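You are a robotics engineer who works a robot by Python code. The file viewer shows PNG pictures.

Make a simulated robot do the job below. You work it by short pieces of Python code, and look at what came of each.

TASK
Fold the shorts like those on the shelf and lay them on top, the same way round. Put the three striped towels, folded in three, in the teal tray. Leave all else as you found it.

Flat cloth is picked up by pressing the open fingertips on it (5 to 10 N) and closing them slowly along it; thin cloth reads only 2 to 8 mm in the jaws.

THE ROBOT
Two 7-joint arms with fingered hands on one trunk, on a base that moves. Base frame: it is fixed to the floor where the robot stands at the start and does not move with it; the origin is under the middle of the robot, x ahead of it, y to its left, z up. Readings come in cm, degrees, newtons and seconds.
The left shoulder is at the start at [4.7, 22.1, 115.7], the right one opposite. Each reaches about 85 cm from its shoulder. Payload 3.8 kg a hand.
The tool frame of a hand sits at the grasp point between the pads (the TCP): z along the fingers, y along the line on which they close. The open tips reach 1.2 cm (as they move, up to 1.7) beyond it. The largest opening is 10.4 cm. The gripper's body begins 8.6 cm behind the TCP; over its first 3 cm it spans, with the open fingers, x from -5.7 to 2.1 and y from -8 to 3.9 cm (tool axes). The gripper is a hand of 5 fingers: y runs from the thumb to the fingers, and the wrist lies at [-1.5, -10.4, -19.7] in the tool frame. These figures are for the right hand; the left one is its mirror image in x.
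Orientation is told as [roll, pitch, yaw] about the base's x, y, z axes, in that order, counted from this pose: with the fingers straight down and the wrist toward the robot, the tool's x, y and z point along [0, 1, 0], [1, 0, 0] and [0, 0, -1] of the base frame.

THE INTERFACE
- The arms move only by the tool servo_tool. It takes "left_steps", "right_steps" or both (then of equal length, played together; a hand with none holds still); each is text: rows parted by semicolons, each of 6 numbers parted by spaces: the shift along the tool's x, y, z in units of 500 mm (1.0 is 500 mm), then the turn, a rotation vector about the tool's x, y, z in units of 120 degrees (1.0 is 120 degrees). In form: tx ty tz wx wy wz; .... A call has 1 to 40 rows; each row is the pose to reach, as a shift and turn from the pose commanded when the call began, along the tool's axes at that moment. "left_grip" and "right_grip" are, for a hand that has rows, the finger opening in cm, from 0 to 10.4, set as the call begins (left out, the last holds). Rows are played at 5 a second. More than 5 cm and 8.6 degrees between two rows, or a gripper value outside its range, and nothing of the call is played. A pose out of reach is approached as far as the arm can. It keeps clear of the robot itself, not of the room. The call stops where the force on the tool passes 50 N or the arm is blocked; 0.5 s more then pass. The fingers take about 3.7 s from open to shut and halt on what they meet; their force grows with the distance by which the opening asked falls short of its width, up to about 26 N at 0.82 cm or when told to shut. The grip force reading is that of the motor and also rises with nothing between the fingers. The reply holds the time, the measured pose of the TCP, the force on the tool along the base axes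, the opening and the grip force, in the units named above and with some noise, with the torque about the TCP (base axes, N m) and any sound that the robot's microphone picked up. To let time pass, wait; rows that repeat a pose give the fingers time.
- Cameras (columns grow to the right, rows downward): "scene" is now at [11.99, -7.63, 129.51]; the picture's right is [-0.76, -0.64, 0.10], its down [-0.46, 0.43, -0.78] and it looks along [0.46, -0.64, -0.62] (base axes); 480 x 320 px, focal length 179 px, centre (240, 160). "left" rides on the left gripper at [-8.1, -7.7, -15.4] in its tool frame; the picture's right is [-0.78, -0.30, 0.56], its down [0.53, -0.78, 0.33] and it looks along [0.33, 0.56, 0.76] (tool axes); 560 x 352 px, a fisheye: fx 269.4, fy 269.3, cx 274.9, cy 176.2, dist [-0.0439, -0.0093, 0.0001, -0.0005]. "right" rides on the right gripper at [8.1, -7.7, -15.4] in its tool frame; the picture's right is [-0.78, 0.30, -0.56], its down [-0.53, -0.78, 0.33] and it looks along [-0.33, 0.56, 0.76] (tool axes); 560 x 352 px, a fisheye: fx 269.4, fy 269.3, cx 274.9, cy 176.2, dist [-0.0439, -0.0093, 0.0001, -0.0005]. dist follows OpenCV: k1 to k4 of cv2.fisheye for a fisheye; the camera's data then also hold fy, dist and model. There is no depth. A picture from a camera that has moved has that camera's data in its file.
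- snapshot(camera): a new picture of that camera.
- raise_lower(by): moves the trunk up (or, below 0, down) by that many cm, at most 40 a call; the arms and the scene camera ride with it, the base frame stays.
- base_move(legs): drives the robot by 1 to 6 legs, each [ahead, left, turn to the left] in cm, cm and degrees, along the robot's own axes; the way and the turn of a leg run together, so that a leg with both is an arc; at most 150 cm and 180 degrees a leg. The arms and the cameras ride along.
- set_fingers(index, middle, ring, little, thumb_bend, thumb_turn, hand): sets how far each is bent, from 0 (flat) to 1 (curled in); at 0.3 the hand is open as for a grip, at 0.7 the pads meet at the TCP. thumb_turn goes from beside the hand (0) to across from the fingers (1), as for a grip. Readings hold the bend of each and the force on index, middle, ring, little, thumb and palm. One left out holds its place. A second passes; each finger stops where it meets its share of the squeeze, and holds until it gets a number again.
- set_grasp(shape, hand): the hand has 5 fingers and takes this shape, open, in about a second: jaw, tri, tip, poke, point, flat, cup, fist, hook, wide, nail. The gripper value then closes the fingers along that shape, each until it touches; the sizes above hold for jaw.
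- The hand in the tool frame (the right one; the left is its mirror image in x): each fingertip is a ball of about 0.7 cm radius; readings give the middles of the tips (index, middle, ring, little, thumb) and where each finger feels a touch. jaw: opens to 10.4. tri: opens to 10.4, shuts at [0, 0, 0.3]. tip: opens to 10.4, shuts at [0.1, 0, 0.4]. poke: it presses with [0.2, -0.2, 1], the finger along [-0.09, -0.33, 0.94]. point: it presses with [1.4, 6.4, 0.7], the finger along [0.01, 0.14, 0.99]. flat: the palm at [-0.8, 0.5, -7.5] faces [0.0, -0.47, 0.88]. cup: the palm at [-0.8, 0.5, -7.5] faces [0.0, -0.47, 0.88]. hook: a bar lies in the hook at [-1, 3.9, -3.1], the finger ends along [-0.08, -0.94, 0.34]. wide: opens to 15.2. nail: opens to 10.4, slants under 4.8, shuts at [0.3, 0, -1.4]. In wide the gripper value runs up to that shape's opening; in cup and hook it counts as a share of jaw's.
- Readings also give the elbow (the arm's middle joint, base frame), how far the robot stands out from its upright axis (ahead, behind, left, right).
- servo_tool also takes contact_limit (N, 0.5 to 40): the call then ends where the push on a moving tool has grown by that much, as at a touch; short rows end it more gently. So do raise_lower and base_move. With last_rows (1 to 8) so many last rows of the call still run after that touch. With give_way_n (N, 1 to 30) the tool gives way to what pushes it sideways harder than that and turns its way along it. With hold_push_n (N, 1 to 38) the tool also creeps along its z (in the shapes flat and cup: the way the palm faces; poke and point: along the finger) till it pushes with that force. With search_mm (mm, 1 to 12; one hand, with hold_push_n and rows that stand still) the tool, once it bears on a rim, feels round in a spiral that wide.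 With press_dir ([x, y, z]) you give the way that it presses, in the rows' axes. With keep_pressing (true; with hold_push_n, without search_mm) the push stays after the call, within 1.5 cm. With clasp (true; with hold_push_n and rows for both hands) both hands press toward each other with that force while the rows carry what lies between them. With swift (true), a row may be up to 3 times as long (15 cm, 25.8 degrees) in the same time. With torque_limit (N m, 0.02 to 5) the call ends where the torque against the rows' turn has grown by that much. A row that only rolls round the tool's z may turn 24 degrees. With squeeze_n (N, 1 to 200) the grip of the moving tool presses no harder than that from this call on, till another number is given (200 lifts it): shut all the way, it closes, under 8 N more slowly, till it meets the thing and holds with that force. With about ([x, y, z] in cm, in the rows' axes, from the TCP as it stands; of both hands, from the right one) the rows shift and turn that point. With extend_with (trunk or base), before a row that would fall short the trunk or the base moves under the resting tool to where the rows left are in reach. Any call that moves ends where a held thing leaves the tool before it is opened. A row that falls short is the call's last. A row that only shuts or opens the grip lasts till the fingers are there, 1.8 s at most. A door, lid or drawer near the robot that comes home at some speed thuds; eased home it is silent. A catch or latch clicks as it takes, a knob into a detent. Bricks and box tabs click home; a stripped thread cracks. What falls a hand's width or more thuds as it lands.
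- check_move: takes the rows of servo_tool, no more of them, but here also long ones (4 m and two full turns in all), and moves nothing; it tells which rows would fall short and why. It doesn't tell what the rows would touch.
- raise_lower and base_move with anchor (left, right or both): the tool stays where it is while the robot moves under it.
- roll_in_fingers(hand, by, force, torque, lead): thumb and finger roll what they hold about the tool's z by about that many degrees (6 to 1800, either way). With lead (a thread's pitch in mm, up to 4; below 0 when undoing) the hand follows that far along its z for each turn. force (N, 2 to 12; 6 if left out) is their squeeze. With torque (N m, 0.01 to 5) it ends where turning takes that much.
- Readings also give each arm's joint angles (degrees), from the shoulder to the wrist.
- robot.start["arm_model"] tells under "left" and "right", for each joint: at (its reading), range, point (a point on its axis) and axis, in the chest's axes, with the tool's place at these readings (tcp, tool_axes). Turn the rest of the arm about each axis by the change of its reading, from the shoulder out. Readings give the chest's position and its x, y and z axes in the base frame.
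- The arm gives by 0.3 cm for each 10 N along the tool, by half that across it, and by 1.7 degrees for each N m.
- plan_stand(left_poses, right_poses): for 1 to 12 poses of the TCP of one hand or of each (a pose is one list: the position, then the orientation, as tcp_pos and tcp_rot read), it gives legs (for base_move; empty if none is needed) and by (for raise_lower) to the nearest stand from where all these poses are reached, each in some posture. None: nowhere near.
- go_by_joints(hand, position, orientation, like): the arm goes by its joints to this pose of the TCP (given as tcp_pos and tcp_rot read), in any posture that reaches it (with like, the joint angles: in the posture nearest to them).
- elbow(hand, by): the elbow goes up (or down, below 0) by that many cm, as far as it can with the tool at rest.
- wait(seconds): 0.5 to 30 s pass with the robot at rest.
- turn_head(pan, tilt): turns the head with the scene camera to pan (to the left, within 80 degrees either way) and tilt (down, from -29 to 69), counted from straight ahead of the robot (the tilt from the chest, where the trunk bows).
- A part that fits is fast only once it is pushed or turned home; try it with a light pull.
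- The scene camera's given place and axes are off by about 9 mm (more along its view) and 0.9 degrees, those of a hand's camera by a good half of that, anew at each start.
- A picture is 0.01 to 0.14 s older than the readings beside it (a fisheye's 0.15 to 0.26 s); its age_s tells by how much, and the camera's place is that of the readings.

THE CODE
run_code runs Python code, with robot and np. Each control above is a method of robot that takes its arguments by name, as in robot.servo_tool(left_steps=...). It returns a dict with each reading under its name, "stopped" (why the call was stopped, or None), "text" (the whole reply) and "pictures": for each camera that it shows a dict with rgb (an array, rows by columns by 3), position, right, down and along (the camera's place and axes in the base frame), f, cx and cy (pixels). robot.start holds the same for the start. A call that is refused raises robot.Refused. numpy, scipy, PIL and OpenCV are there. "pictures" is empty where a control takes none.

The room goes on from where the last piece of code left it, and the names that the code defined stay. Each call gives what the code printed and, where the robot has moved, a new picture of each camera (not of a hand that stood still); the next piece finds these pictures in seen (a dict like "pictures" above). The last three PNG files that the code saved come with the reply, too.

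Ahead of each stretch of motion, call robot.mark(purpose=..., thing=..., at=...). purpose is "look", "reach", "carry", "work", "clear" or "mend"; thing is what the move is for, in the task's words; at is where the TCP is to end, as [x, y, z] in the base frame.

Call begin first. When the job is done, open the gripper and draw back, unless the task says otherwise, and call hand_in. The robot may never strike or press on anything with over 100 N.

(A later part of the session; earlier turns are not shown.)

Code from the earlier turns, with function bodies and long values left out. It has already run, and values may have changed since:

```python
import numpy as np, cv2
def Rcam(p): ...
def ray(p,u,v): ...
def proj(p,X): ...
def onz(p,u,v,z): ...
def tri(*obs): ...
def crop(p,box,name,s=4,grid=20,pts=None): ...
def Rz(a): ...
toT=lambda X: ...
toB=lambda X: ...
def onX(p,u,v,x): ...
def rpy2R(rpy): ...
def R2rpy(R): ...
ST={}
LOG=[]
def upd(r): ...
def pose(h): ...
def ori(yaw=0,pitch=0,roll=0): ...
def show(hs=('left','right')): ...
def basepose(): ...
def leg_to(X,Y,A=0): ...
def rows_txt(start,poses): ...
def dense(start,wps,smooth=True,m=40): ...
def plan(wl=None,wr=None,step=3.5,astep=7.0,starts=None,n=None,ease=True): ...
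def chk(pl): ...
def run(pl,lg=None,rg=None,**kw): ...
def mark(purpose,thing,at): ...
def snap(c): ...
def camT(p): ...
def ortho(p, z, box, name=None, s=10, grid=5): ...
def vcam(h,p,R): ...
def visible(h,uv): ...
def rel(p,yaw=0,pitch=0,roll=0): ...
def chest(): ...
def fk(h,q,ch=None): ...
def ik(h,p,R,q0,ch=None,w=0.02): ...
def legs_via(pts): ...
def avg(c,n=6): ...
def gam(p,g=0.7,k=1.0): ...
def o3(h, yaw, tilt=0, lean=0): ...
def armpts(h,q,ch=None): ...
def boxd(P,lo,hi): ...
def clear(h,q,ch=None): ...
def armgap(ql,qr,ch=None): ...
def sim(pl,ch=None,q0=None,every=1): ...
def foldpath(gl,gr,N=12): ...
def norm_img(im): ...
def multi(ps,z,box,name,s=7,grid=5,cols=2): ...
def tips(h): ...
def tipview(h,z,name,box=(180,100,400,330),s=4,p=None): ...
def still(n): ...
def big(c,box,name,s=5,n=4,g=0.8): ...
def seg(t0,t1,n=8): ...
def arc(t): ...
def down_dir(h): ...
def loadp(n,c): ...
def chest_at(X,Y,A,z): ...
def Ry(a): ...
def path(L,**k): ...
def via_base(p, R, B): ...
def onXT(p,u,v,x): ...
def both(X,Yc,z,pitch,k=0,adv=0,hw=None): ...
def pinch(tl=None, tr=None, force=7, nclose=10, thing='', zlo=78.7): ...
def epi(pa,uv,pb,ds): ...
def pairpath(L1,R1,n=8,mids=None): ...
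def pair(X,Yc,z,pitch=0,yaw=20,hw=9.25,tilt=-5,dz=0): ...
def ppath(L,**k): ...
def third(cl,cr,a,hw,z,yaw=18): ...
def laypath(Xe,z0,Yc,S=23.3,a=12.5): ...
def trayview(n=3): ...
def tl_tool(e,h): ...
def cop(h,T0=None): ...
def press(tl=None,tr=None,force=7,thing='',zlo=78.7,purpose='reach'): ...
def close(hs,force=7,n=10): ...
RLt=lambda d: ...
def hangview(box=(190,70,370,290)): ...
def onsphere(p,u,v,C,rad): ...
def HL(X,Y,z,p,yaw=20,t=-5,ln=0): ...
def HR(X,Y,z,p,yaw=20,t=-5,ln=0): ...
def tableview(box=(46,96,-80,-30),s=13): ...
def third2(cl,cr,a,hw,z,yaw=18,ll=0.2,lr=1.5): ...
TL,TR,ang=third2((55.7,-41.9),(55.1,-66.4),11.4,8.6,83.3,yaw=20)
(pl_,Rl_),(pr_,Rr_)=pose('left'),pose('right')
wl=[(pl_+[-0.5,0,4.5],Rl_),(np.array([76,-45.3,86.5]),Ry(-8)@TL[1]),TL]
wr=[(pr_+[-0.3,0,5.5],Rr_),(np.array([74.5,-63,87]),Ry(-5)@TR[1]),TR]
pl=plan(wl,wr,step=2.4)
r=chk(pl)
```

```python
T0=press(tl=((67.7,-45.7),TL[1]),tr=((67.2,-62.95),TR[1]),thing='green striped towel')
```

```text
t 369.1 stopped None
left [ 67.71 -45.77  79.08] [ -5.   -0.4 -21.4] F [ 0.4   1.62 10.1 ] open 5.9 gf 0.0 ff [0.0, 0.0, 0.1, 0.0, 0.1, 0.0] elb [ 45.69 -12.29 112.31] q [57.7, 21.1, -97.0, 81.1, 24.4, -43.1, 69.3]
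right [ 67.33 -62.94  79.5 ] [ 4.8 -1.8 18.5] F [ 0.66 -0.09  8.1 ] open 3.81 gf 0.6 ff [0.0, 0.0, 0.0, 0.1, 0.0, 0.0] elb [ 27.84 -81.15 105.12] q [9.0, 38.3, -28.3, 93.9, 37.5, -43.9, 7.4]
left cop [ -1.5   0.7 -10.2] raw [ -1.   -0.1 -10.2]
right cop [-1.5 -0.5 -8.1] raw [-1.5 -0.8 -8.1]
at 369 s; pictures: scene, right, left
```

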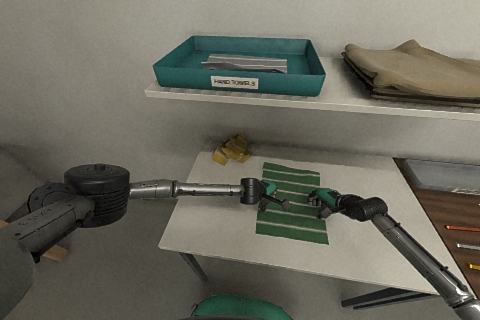

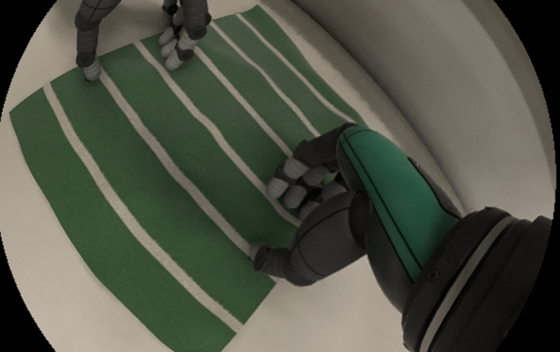

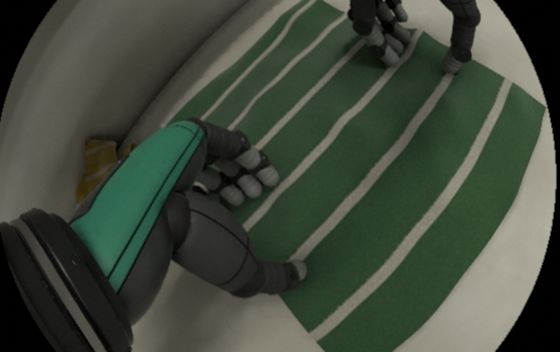

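```python
for e in LOG[-4:]: print(e['clock'],e['right_opening'],e['right_fingertips'],e.get('right_bend'))
print(LOG[-1]['left_fingertips']); print(ST['text'][:1500])
ps=tableview((54,80,-72,-38),20)
```

```text
362.3 5.97 [[0.63, 3.59, 0.49], [-1.15, 3.59, 0.38], [-2.85, 3.59, 0.16], [-4.17, 3.53, -1.06], [0.03, -3.77, 0.32]] [0.48, 0.48, 0.48, 0.48, 0.46, 1.0]
365.2 5.98 [[0.63, 3.59, 0.49], [-1.15, 3.59, 0.38], [-2.85, 3.59, 0.16], [-4.17, 3.53, -1.06], [0.03, -3.77, 0.32]] [0.48, 0.48, 0.48, 0.48, 0.46, 1.0]
367.8 5.03 [[0.56, 3.11, 0.42], [-1.12, 3.28, 0.35], [-2.77, 3.14, 0.13], [-4.34, 3.16, -1.16], [-0.03, -3.15, 0.26]] [0.51, 0.5, 0.52, 0.53, 0.52, 1.0]
369.1 3.81 [[0.57, 2.44, 0.42], [-1.11, 2.55, 0.39], [-2.74, 1.96, 0.13], [-4.32, 2.18, -1.28], [-0.03, -2.55, 0.33]] [0.56, 0.56, 0.6, 0.6, 0.55, 1.0]
[[-0.62, 3.53, 0.38], [1.11, 3.58, 0.39], [2.79, 3.72, -0.01], [4.18, 3.78, -1.21], [0.17, -3.75, 0.35]]
clock: 369.1
left_tcp_pos: [49.12, -65.32, 79.08]
left_tcp_rot: [-5.0, -0.4, -40.4]
left_ft_force: [0.9, 1.4, 10.1]
left_mean force: [0.85, 1.07, 5.59]
left_wrist_torque: [0.06, 0.08, -0.03]
left_opening: 5.9
left_grip_force: 0.0
left_shape: jaw
left_bend: [0.48, 0.48, 0.48, 0.48, 0.47, 1.0]
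left_finger forces: [0.0, 0.0, 0.1, 0.0, 0.1, 0.0]
left_fingertips: [[-0.62, 3.53, 0.38], [1.11, 3.58, 0.39], [2.79, 3.72, -0.01], [4.18, 3.78, -1.21], [0.17, -3.75, 0.35]]
left_joint angles: [57.7, 21.1, -97.0, 81.1, 24.4, -43.1, 69.3]
left_elbow: [39.2, -26.5, 112.31]
right_tcp_pos: [43.17, -81.43, 79.5]
right_tcp_rot: [4.8, -1.8, -0.5]
right_ft_force: [0.6, -0.3, 8.1]
right_mean force: [0.18, -0.06, 5.14]
right_wrist_torque: [-0.06, 0.12, 0.0]
right_opening: 3.81
right_grip_force: 0.6
right_shape: jaw
right_bend: [0.56, 0.56, 0.6, 0.6, 0.55, 1.0]
right_finger forces: [0.0, 0.0, 0.0, 0.1, 0.0, 0.0]
right_fingertips: [[0.57, 2.44, 0.42], [-1.11, 2.55, 0.39], [-2.74, 1.96, 0.13], [-4.32, 2.18, -1.28], [-0.03, -2.55, 0.33]]
right_joint angles: [9.0, 38.3, -28.3, 93.9, 37.5, -43.9, 7.4]
right_elbow: [-0.1, -85.79, 105.12]
left joints allow a turn about the tool's z of: [30.0, -90.0]
right joints allow a turn about the tool's z of: [180.0, -120.0]
trunk travel left (down, up): [-35.5, 10.2]
robot x, y, heading: [5.56, -46.45, -19.1]
stands out: [54.0, 36.0, 37.0, 47.0]
chest position: [3.55, -45.63, 128.42]
chest axes: [[0.9443, -0.328, -0.0273], [0.3281, 0.9447, -0.0004], [0.0259, -0.0086,
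at 369 s; pictures: _t.png, m.png
```

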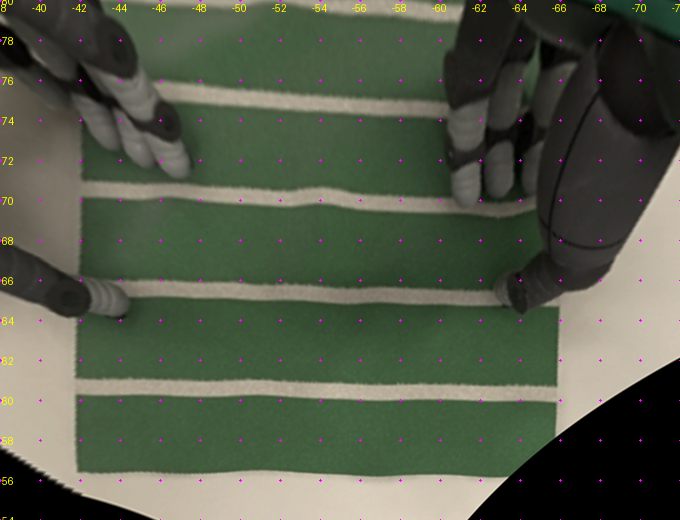

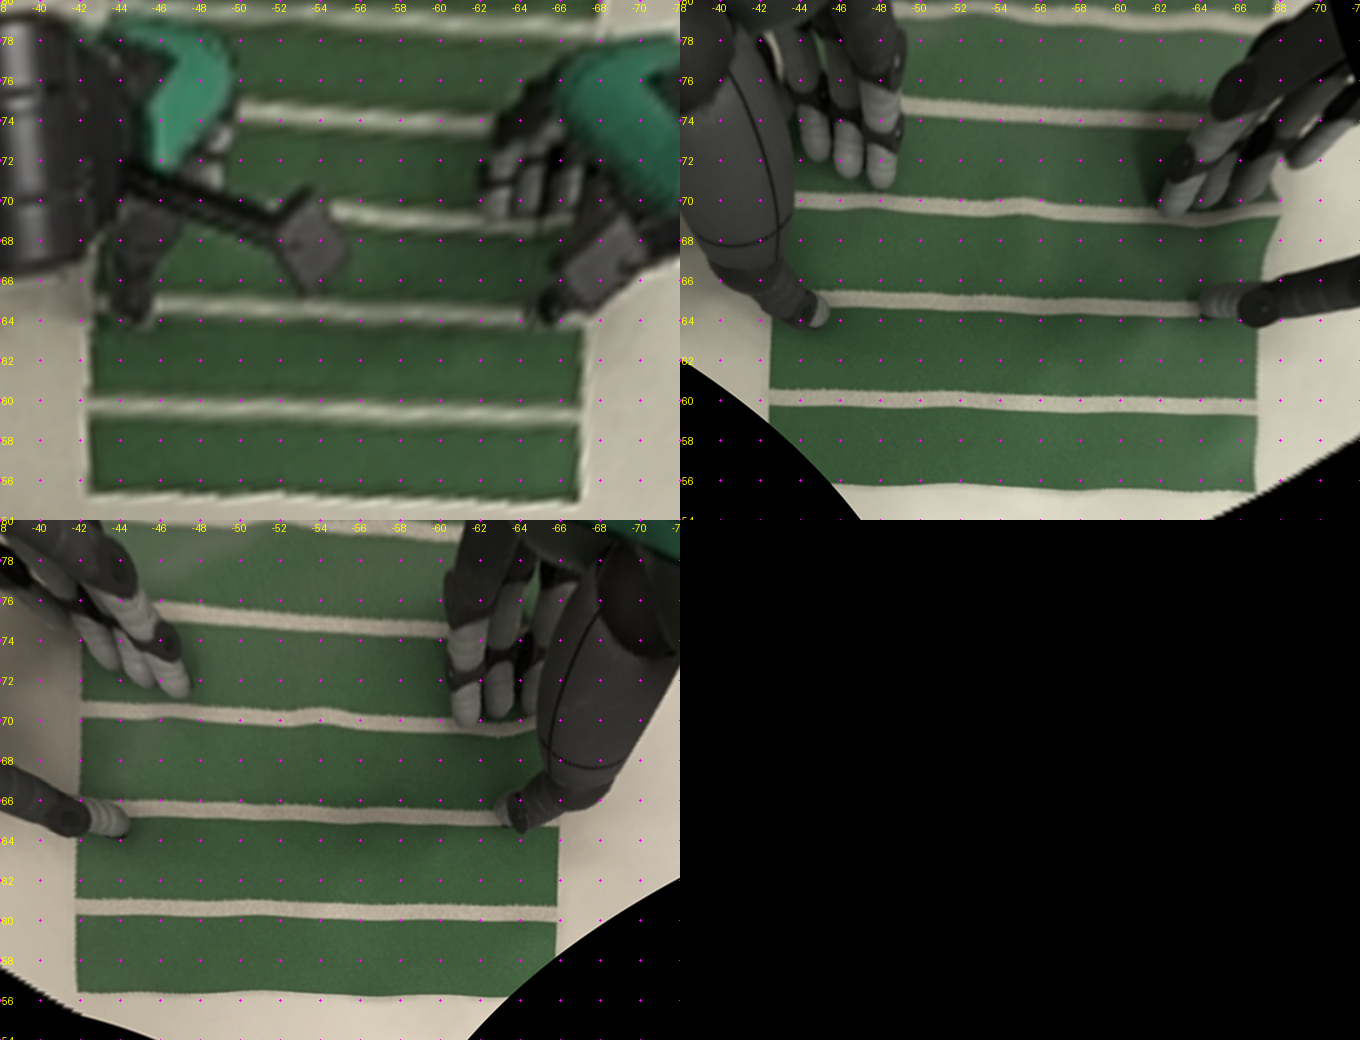

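```python
mark('work','green striped towel',pose('right')[0])
close(['left','right'],7,12)
(pl_,Rl_),(pr_,Rr_)=pose('left'),pose('right'); print(np.linalg.norm(pl_-pr_))
wl=[(pl_+[-1,0,7],Rl_)]; wr=[(pr_+[-1,0,7],Rr_)]; mark('carry','green striped towel',wr[0][0])
run(plan(wl,wr,step=1.4)); show()
ps=hangview((230,140,370,260))
```

```text
t 372.9 stopped stopped in row 2 (right hand): the held thing left the tool; the commanded pose is now the measured one
left [ 67.69 -45.92  79.12] [ -4.9   0.1 -21.6] F [0.34 0.54 0.6 ] open 0.0 gf 25.9 ff [0.0, 0.0, 0.0, 0.0, 0.0, 0.0] elb [ 45.79 -12.27 112.3 ] q [57.9, 21.0, -96.9, 81.2, 25.2, -43.5, 68.6]
right [ 67.34 -62.87  79.5 ] [ 5.1 -1.8 18.6] F [0.34 0.86 4.8 ] open 0.0 gf 0.1 ff [0.0, 0.0, 0.0, 0.0, 0.1, 0.0] elb [ 27.87 -81.25 105.1 ] q [8.9, 38.4, -28.2, 94.1, 37.9, -43.8, 7.3]
16.955677515215964
t 375.0 stopped None
left [ 66.68 -45.88  86.11] [ -4.9   0.1 -21.6] F [-0.01  0.63 -0.6 ] open 0.0 gf 26.2 ff [0.0, 0.1, 0.1, 0.1, 0.0, 0.1] elb [ 46.53  -9.78 115.12] q [63.3, 26.2, -94.8, 94.5, 29.9, -52.3, 68.1]
right [ 66.35 -62.95  86.22] [ 5.2 -1.6 18.6] F [-0.09 -0.03  0.  ] open 0.0 gf 3.2 ff [0.1, 0.0, 0.1, 0.0, 0.1, 0.0] elb [ 27.17 -83.5  106.92] q [7.6, 43.8, -24.2, 106.5, 39.3, -52.5, 12.6]
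at 375 s; pictures: scene, right, left, a.png, left_n.png, right_n.png
```

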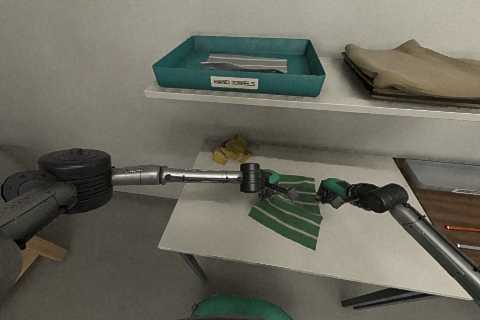

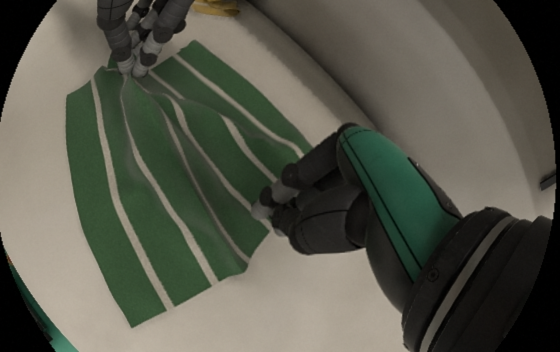

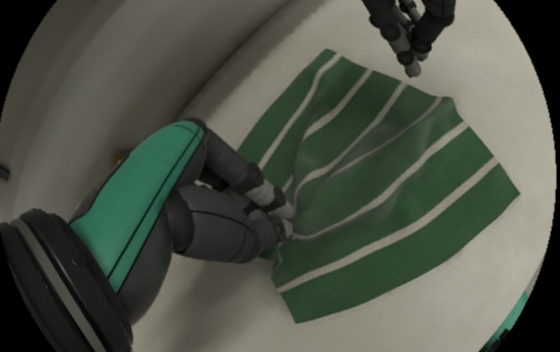

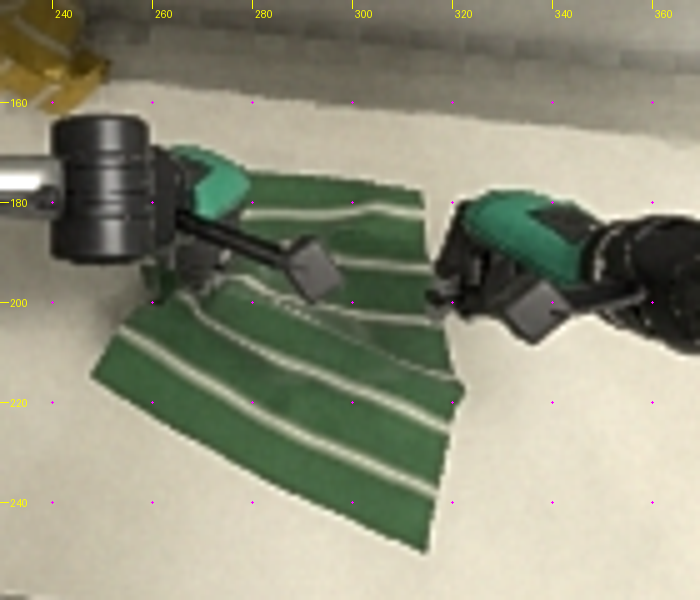

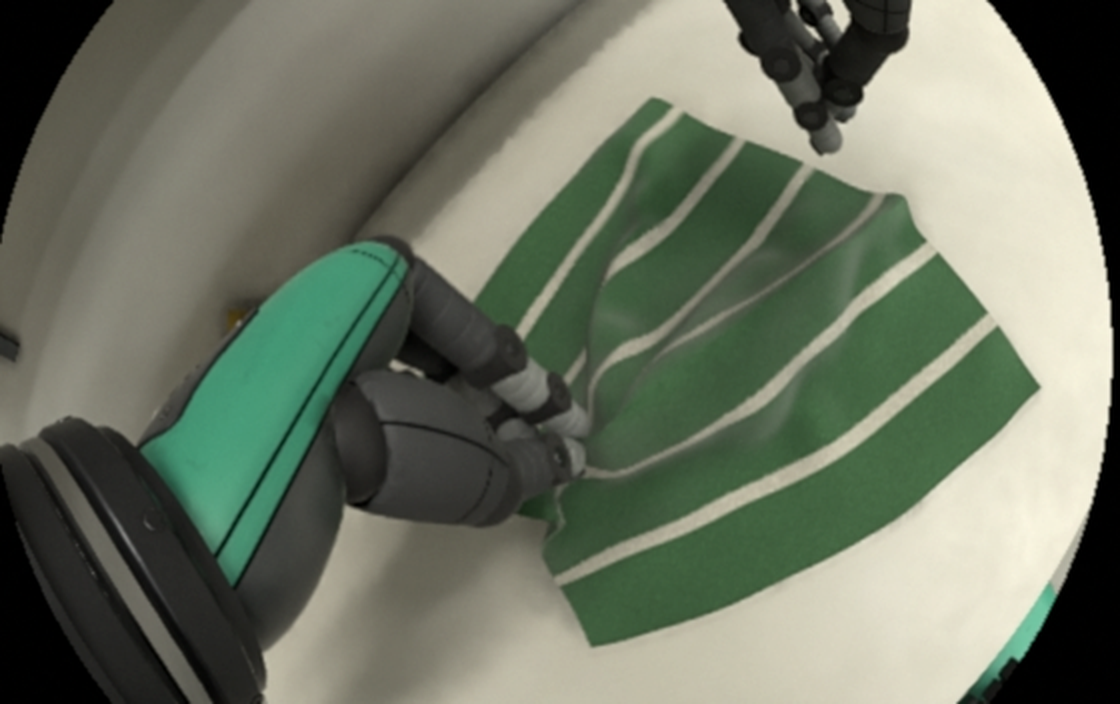

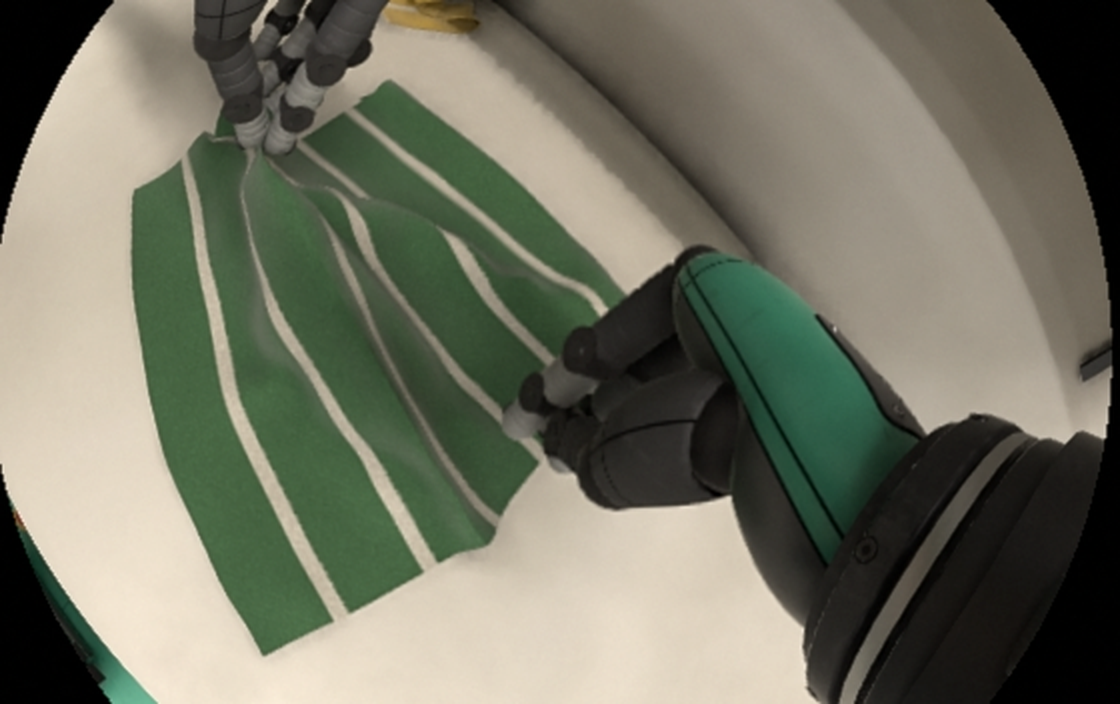

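```python
ps=tableview((50,86,-72,-36),18)
s,l,r=ps['scene'],ps['left'],ps['right']
for nm,a,b,c in (('corner',(315,250),(520,193),(132.5,328)),('s1',(317,238),(495.5,161),(170.5,307.5)),('s2',(319,225),(465.5,124),(215,284)),('ridge',(322.5,217.5),(452,98),(246,270)),('s3',(320.5,215),(441,97),(249.5,261)),('s4',(318,204),(404,83),(269,227))):
    print(nm,tri((s,*a),(l,*b),(r,*c)),np.round(onz(l,*b,78.3),1),np.round(onz(r,*c,78.3),1))
print(ST['right_fingertips'],ST['left_fingertips'])
```

```text
corner (array([ 53.12, -61.87,  78.14]), [0.66, 0.3, 0.92]) [ 53.  -62.1  78.3] [ 53.8 -61.2  78.3]
s1 (array([ 57.11, -63.  ,  78.26]), [0.72, 0.18, 0.89]) [ 57.  -63.1  78.3] [ 57.7 -62.3  78.3]
s2 (array([ 61.61, -64.31,  78.84]), [0.65, 0.1, 0.72]) [ 61.7 -64.8  78.3] [ 62.2 -63.9  78.3]
ridge (array([ 63.87, -65.25,  80.51]), [0.78, 0.1, 0.86]) [ 64.5 -66.9  78.3] [ 65.4 -65.3  78.3]
s3 (array([ 65.01, -65.01,  80.05]), [0.7, 0.03, 0.73]) [ 65.6 -66.2  78.3] [ 66.4 -65.   78.3]
s4 (array([ 68.85, -64.26,  80.77]), [0.79, 0.27, 0.55]) [ 70.3 -65.7  78.3] [ 70.7 -64.4  78.3]
[[1.07, 0.3, 0.41], [-1.17, -0.06, 0.22], [-2.65, 0.36, -0.06], [-4.3, 0.49, -1.24], [-0.01, 0.95, -0.36]] [[-0.72, 0.43, 0.51], [1.06, 0.29, 0.43], [2.75, 0.01, 0.08], [4.24, 0.17, -1.18], [-0.02, -0.56, 0.32]]
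at 375 s; pictures: _t.png, m.png
```

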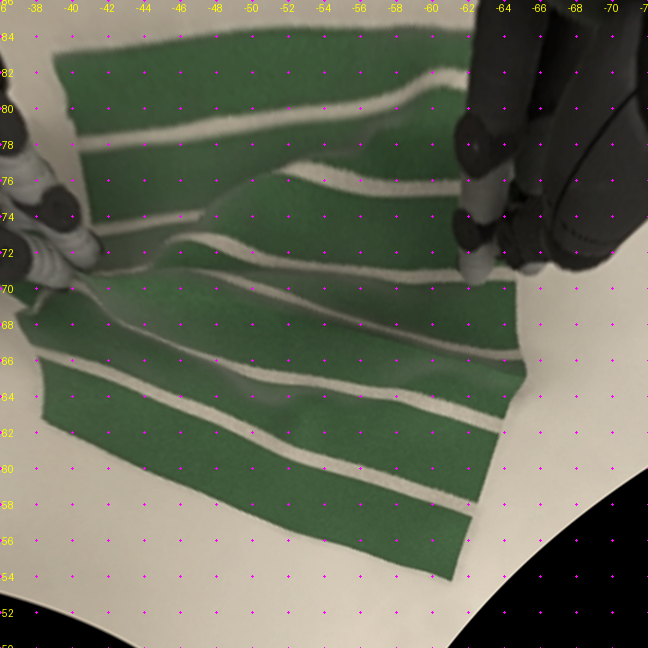

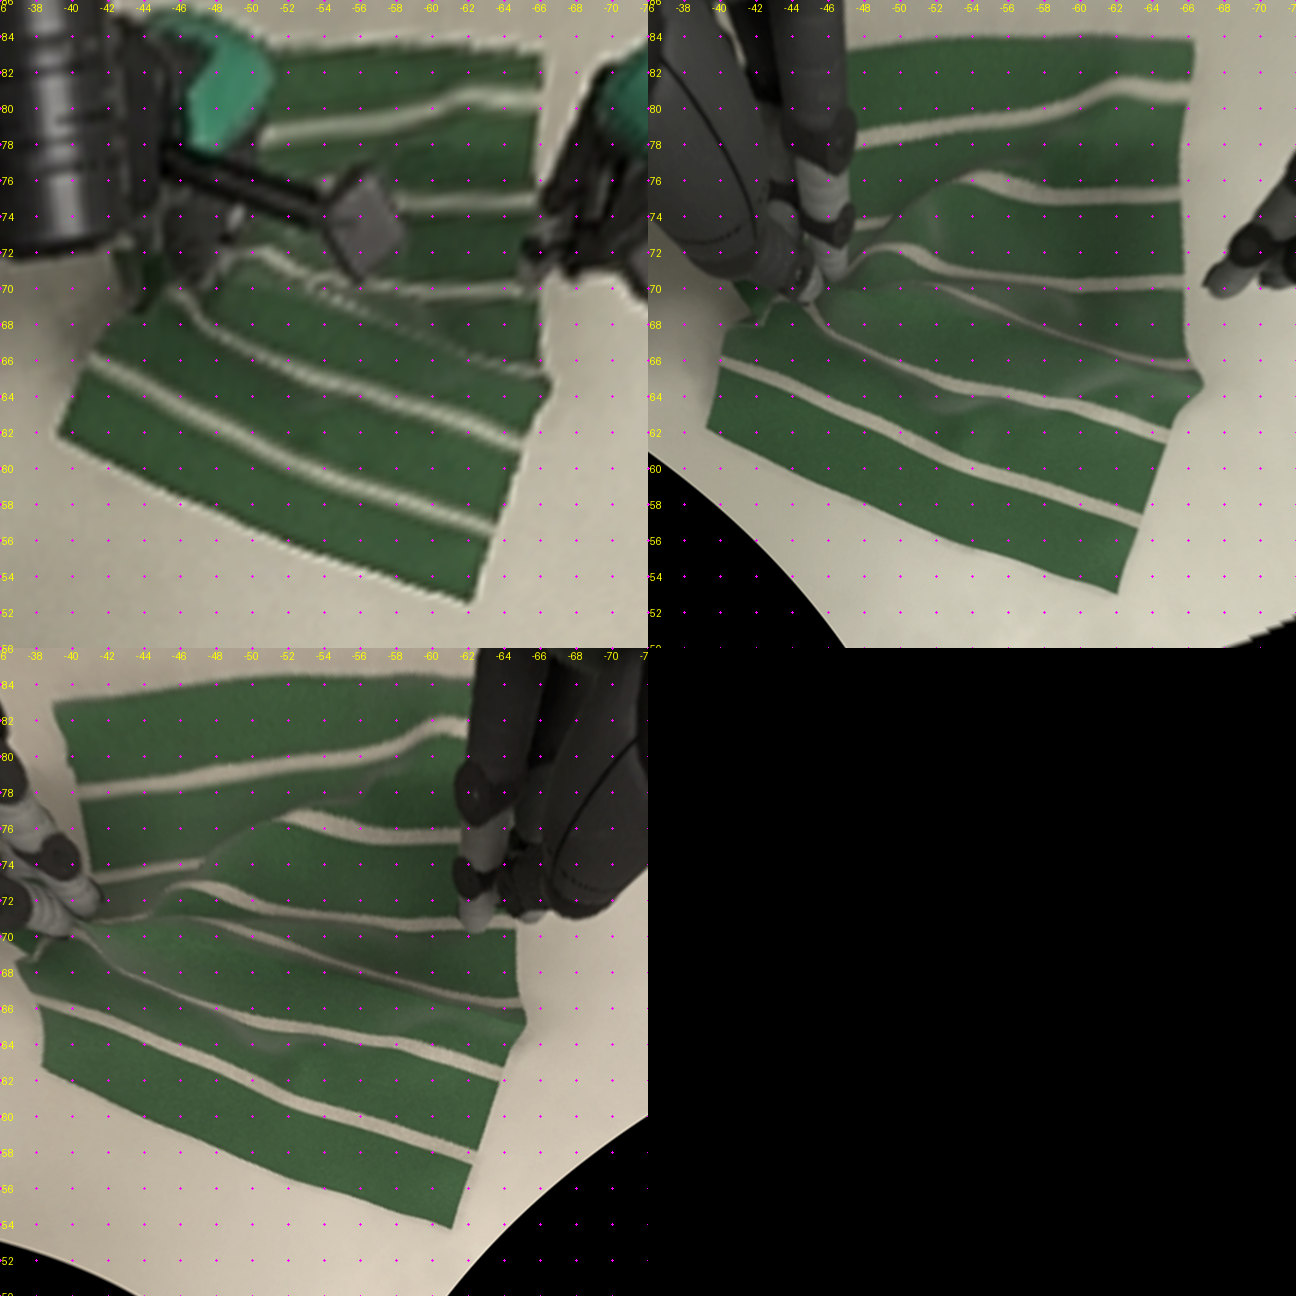

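```python
Rp=o3('right',11,-5,1.2); pl_,Rl_=pose('left')
wl=[(pl_+[0,0,-1.2],Rl_),(pl_+[0,0,-2.5],Rl_)]; wr=[([65,-62.2,85.5],Rp),([64.3,-61.6,83.6],Rp)]
mark('mend','green striped towel',[64.3,-61.6,79.5]); run(plan(wl,wr,step=0.35),rg=5.8); show(['right'])
T0=press(tr=((64.3,-61.55),Rp),thing='green striped towel',purpose='mend')
ps=tableview((54,76,-70,-42),22)
```

```text
t 378.3 stopped None
right [ 64.31 -61.59  83.65] [ 4.8 -1.3 11. ] F [-0.19  0.25  0.2 ] open 5.81 gf 0.1 ff [0.0, 0.0, 0.0, 0.1, 0.0, 0.0] elb [ 24.99 -81.82 105.1 ] q [1.7, 39.4, -24.1, 109.0, 25.4, -53.0, 24.0]
t 382.4 stopped None
right [ 64.36 -61.48  79.56] [ 5.3 -1.3 10.6] F [-0.28 -0.1   7.9 ] open 5.97 gf 0.1 ff [0.0, 0.0, 0.1, 0.1, 0.0, 0.0] elb [ 24.87 -80.51 104.2 ] q [1.5, 36.5, -25.9, 102.1, 23.5, -47.2, 22.8]
right cop [-3.3 -0.1 -7.9] raw [-3.2 -0.7 -7.9]
at 382 s; pictures: scene, right, left, _t.png, m.png
```

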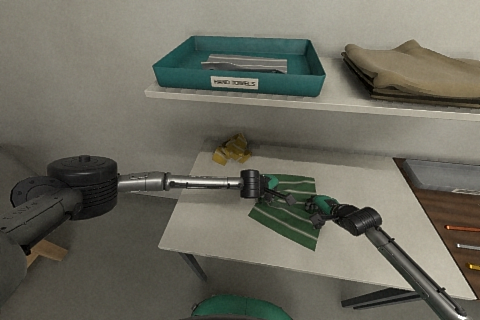

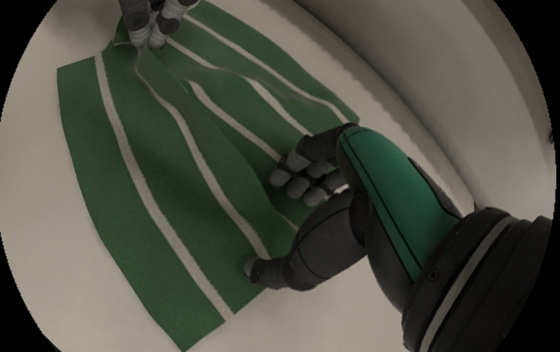

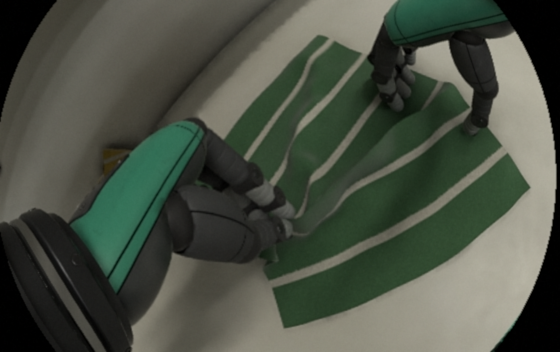

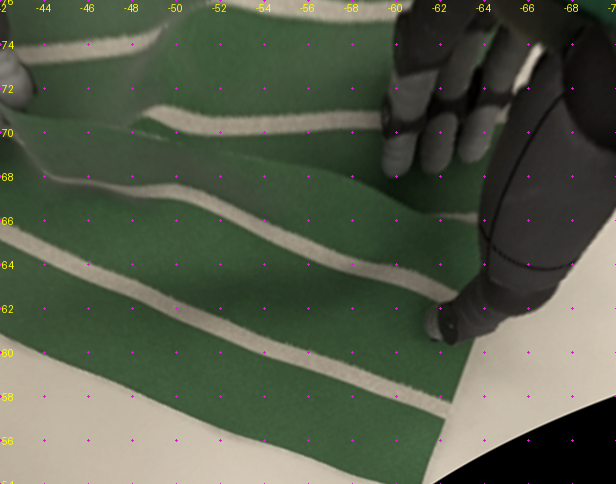

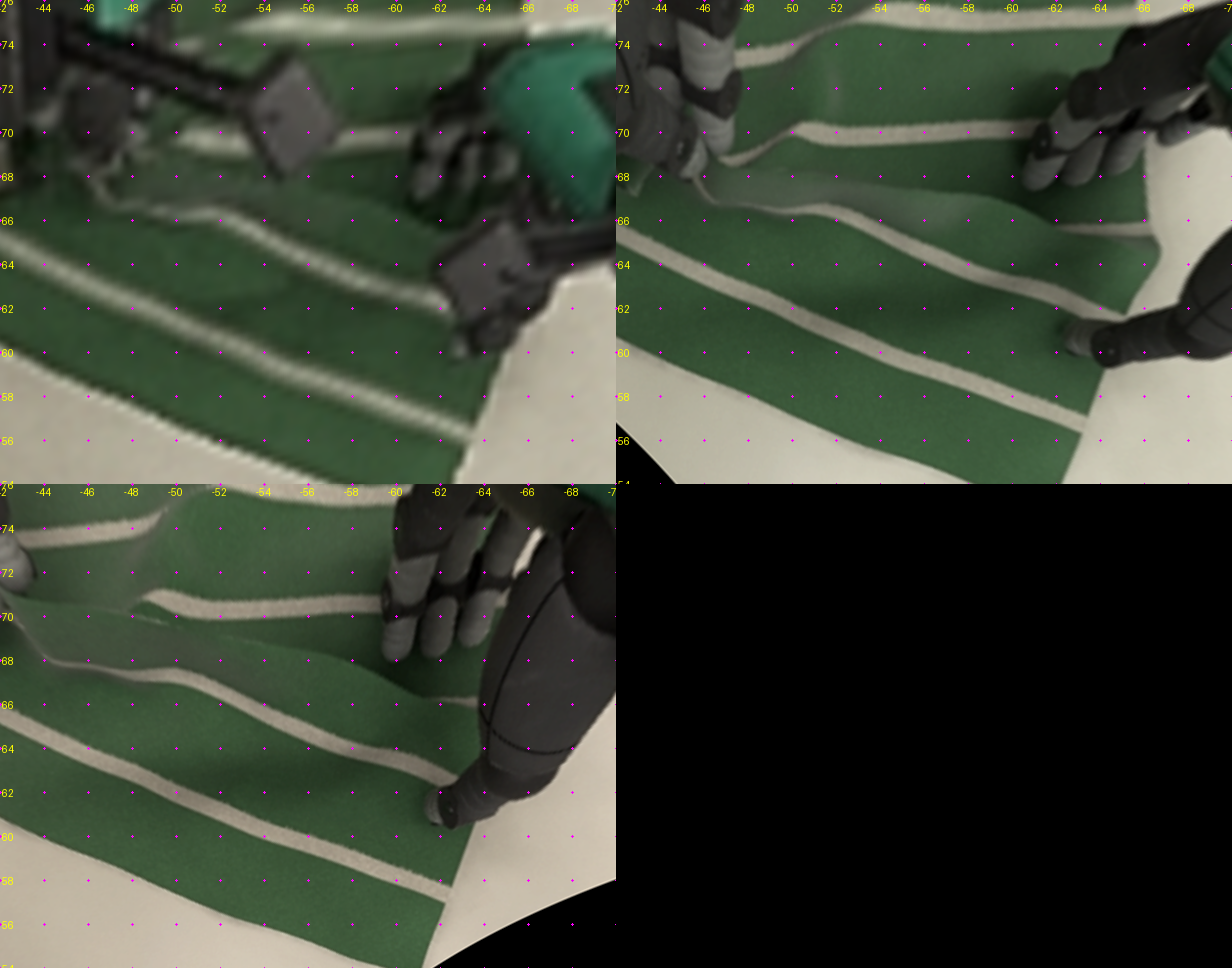

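```python
w=1.1/120
upd(robot.servo_tool(right_steps=f'0 0 0 {w/2} 0 0; 0 0 0 {w} 0 0; 0 0 0 {w} 0 0',hold_push_n=7.5)); print(cop('right',T0['right']))
mark('work','green striped towel',pose('right')[0]); close(['right'],7,12); print(ST['right_fingertips'])
if ST['right_grip_force']>15:
    (pl_,Rl_),(pr_,Rr_)=pose('left'),pose('right'); print(np.linalg.norm(pl_-pr_))
    wl=[(pl_+[-0.7,0.5,3],Rl_)]; wr=[(pr_+[0.3,-0.6,7],Rr_)]; mark('carry','green striped towel',wr[0][0])
    run(plan(wl,wr,step=1.4)); show()
    ps=hangview((230,140,370,260))
```

```text
(np.float64(1.8855118299414124), np.float64(-0.7639035128463987), np.float64(-6.893285259301945))
t 388.9 stopped None
right [ 64.39 -61.47  79.57] [ 5.3 -0.4 11.1] F [-0.97 -0.55  8.7 ] open 0.0 gf 26.0 ff [0.0, 0.0, 0.0, 0.1, 0.1, 0.0] elb [ 25.2  -80.6  104.19] q [2.5, 36.7, -26.4, 101.7, 24.8, -48.2, 22.0]
[[0.62, 0.42, 0.48], [-1.08, 0.33, 0.45], [-2.83, -0.03, -0.1], [-4.21, 0.22, -1.25], [0.2, -0.75, 0.41]]
16.230514471205158
t 390.6 stopped None
left [ 66.08 -45.48  86.56] [ -5.    0.1 -21.6] F [ 0.02 -1.58 -0.3 ] open 0.0 gf 26.8 ff [0.0, 0.1, 0.0, 0.0, 0.0, 0.1] elb [ 46.17  -9.06 115.  ] q [62.5, 27.7, -93.7, 96.9, 29.3, -53.4, 67.9]
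right [ 64.64 -62.03  86.22] [ 5.3 -0.2 11.1] F [0.08 1.93 0.  ] open 0.0 gf 25.8 ff [0.0, 0.0, 0.1, 0.0, 0.0, 0.0] elb [ 25.78 -82.5  105.7 ] q [3.6, 41.1, -22.7, 111.5, 29.2, -57.5, 23.7]
at 391 s; pictures: scene, right, left, a.png, left_n.png, right_n.png
```

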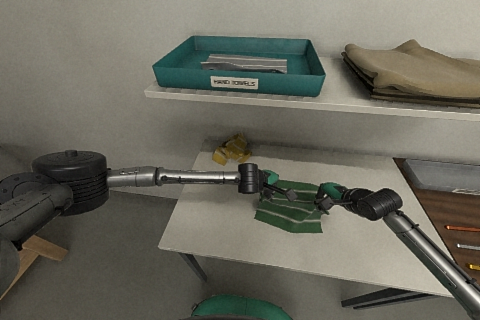

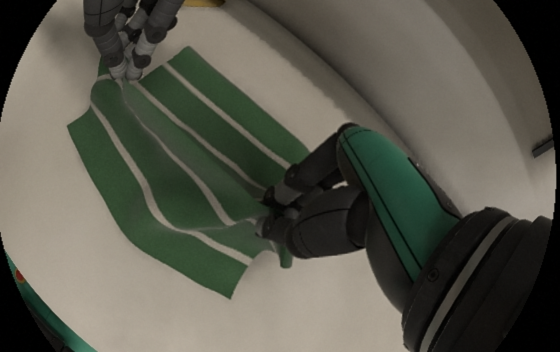

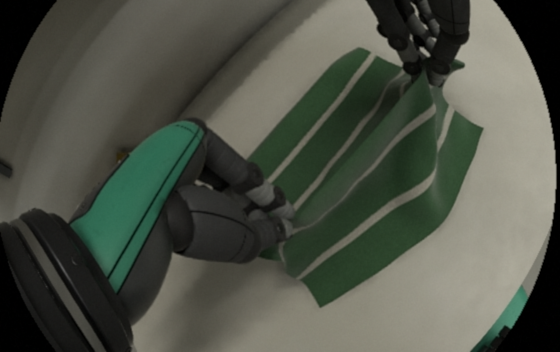

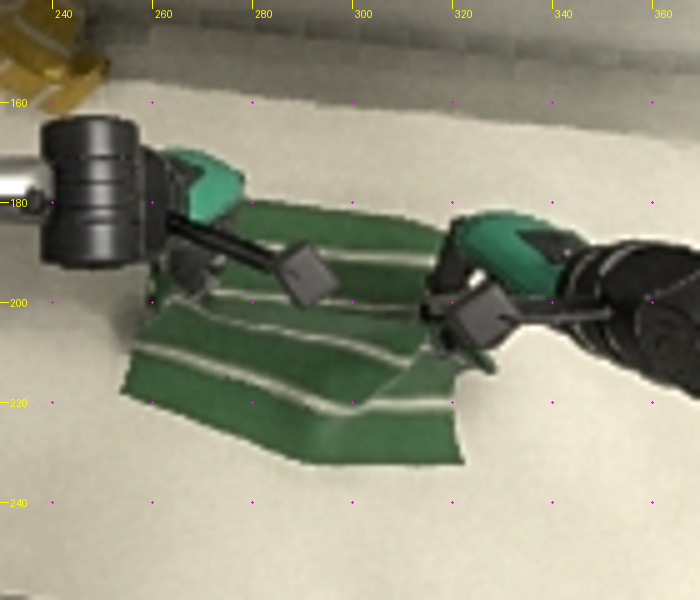

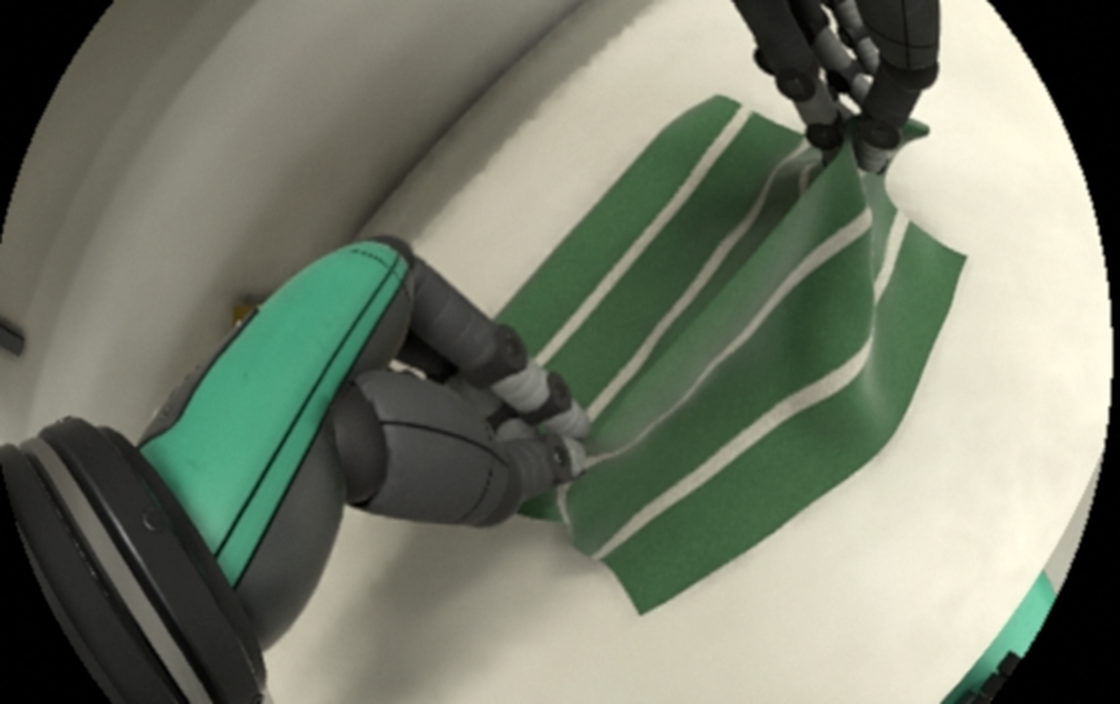

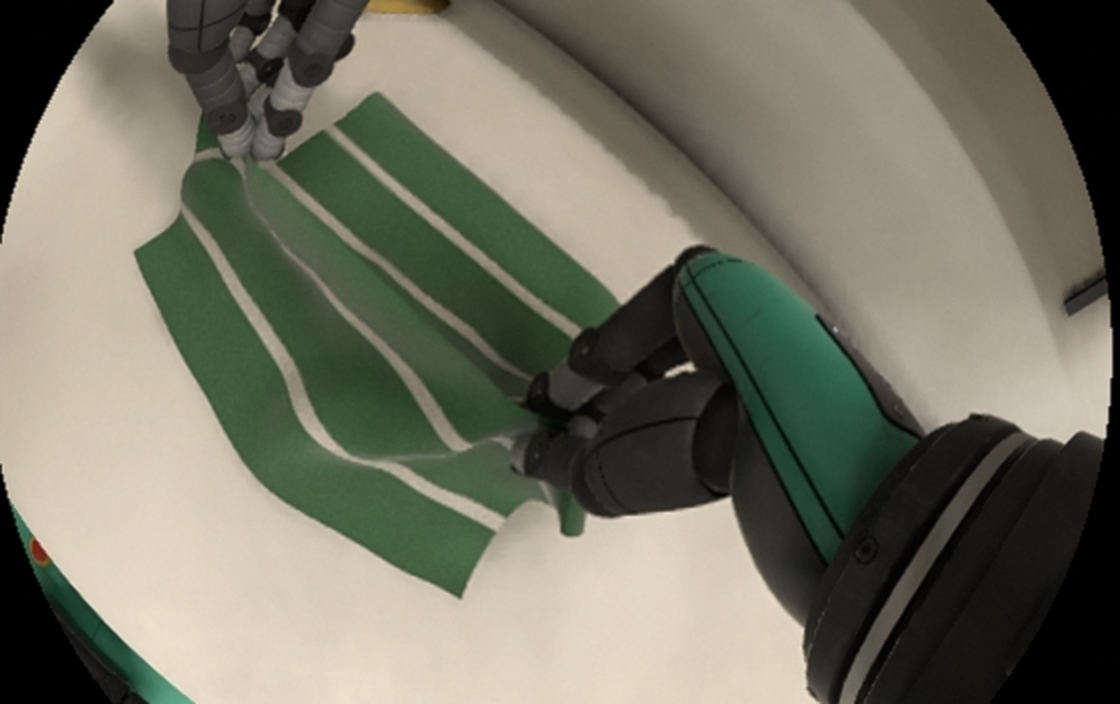

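```python
HWt=8.25
wl,wr=ppath([(63,-49,99,-3,20),(61.5,-43,111,-8,20),(61.3,-39,126,-20,20),(62,-36,141,-30,20),(65,-35,151.5,-33,20),(74,-34,152,-35,20)],hw=HWt)
pl=plan(wl,wr,step=3.2); r=chk(pl); q=sim(pl,every=4)
if 'short' not in r['text']:
    mark('carry','green striped towel',wr[-1][0]); run(pl); upd(robot.turn_head(pan=8,tilt=18)); show()
    ps=hangview((160,30,330,220))
```

```text
every row is in reach
left fingertips at the last pose, as now bent (base frame): [[61.6, -49.4, 151.5], [62.6, -47.9, 151.8], [63.4, -46.3, 152.1], [63.8, -44.9, 153.5], [61.4, -48.2, 151.2]]
right fingertips at the last pose, as now bent (base frame): [[57.2, -63.3, 151.7], [57.1, -65.1, 152.0], [56.5, -66.8, 152.3], [56.1, -68.0, 153.6], [56.2, -63.9, 151.2]]
0  | l [ 66 -45  88] e0.0 q[ 63  29 -93 100  30 -55  68] el[ 46  -8 116] c[11.6 14.8 32.1] | r [ 64 -61  88] e0.0 q[  4  42 -22 114  30 -59  24] el[ 26 -83 106] c[13.6 14.5 33.5] gap 3.2
4  | l [ 63 -41  99] e0.0 q[ 71  43 -88 122  36 -66  69] el[ 44  -2 120] c[ 7.8 25.8 35. ] | r [ 63 -57  99] e0.0 q[ 13  43 -22 128  37 -75  24] el[ 29 -83 107] c[ 7.6 26.1 35. ] gap 4.1
8  | l [ 62 -35 110] e0.0 q[ 81  57 -79 135  49 -71  63] el[ 41   3 125] c[ 3.9 36.8 36.6] | r [ 62 -52 110] e0.0 q[ 30  35 -27 136  35 -94  32] el[ 36 -80 108] c[ 3.8 25.5 36.6] gap 4.1
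12  | l [ 61 -32 122] e0.0 q[ 92  64 -68 139  62 -74  57] el[ 38   5 129] c[ 5.1 47.3 37.4] | r [ 61 -48 122] e0.0 q[  51   25  -30  137   35 -108   37] el[ 45 -75 113] c[ 5.3 28.8 37.4] gap 4.1
16  | l [ 62 -29 134] e0.0 q[102  64 -59 133  74 -79  48] el[ 37   5 133] c[14.9 49.1 37.5] | r [ 62 -46 135] e0.0 q[  73   16  -31  127   37 -115   37] el[ 50 -71 122] c[13.2 37.8 37.5] gap 4.1
20  | l [ 64 -27 147] e0.0 q[113  56 -55 115  77 -84  37] el[ 39   3 137] c[26.1 49.6 35.9] | r [ 64 -44 147] e0.0 q[  93   10  -31  109   38 -113   33] el[ 51 -68 132] c[15.2 46.7 35.9] gap 4.1
24  | l [ 72 -26 152] e0.0 q[115  46 -58  93  72 -78  24] el[ 42  -1 139] c[27.9 49.6 27.3] | r [ 72 -42 152] e0.0 q[100   7 -33  86  35 -98  23] el[ 51 -66 135] c[17.6 48.5 27.3] gap 4.1
25  | l [ 74 -26 152] e0.0 q[114  45 -58  91  72 -77  22] el[ 43  -1 139] c[27.4 49.6 25.7] | r [ 74 -42 152] e0.0 q[100   6 -34  83  34 -95  22] el[ 51 -66 135] c[17.7 48.6 25.7] gap 4.1
t 397.9 stopped None
left [ 74.04 -25.74 151.8 ] [  8.6 -32.5 -24. ] F [ 0.2 -1.2  0.3] open 0.0 gf 25.7 ff [0.0, 0.1, 0.0, 0.0, 0.0, 0.0] elb [ 42.49  -1.12 138.7 ] q [114.8, 45.0, -58.8, 90.6, 71.8, -76.6, 22.5]
right [ 74.31 -42.07 152.  ] [ -8.4 -32.   23.8] F [ 0.08  1.61 -0.2 ] open 0.0 gf 25.6 ff [0.0, 0.0, 0.0, 0.1, 0.0, 0.1] elb [ 49.01 -69.85 139.1 ] q [109.4, 15.5, -49.4, 81.5, 49.6, -87.2, 30.5]
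at 400 s; pictures: scene, right, left, a.png, left_n.png, right_n.png
```

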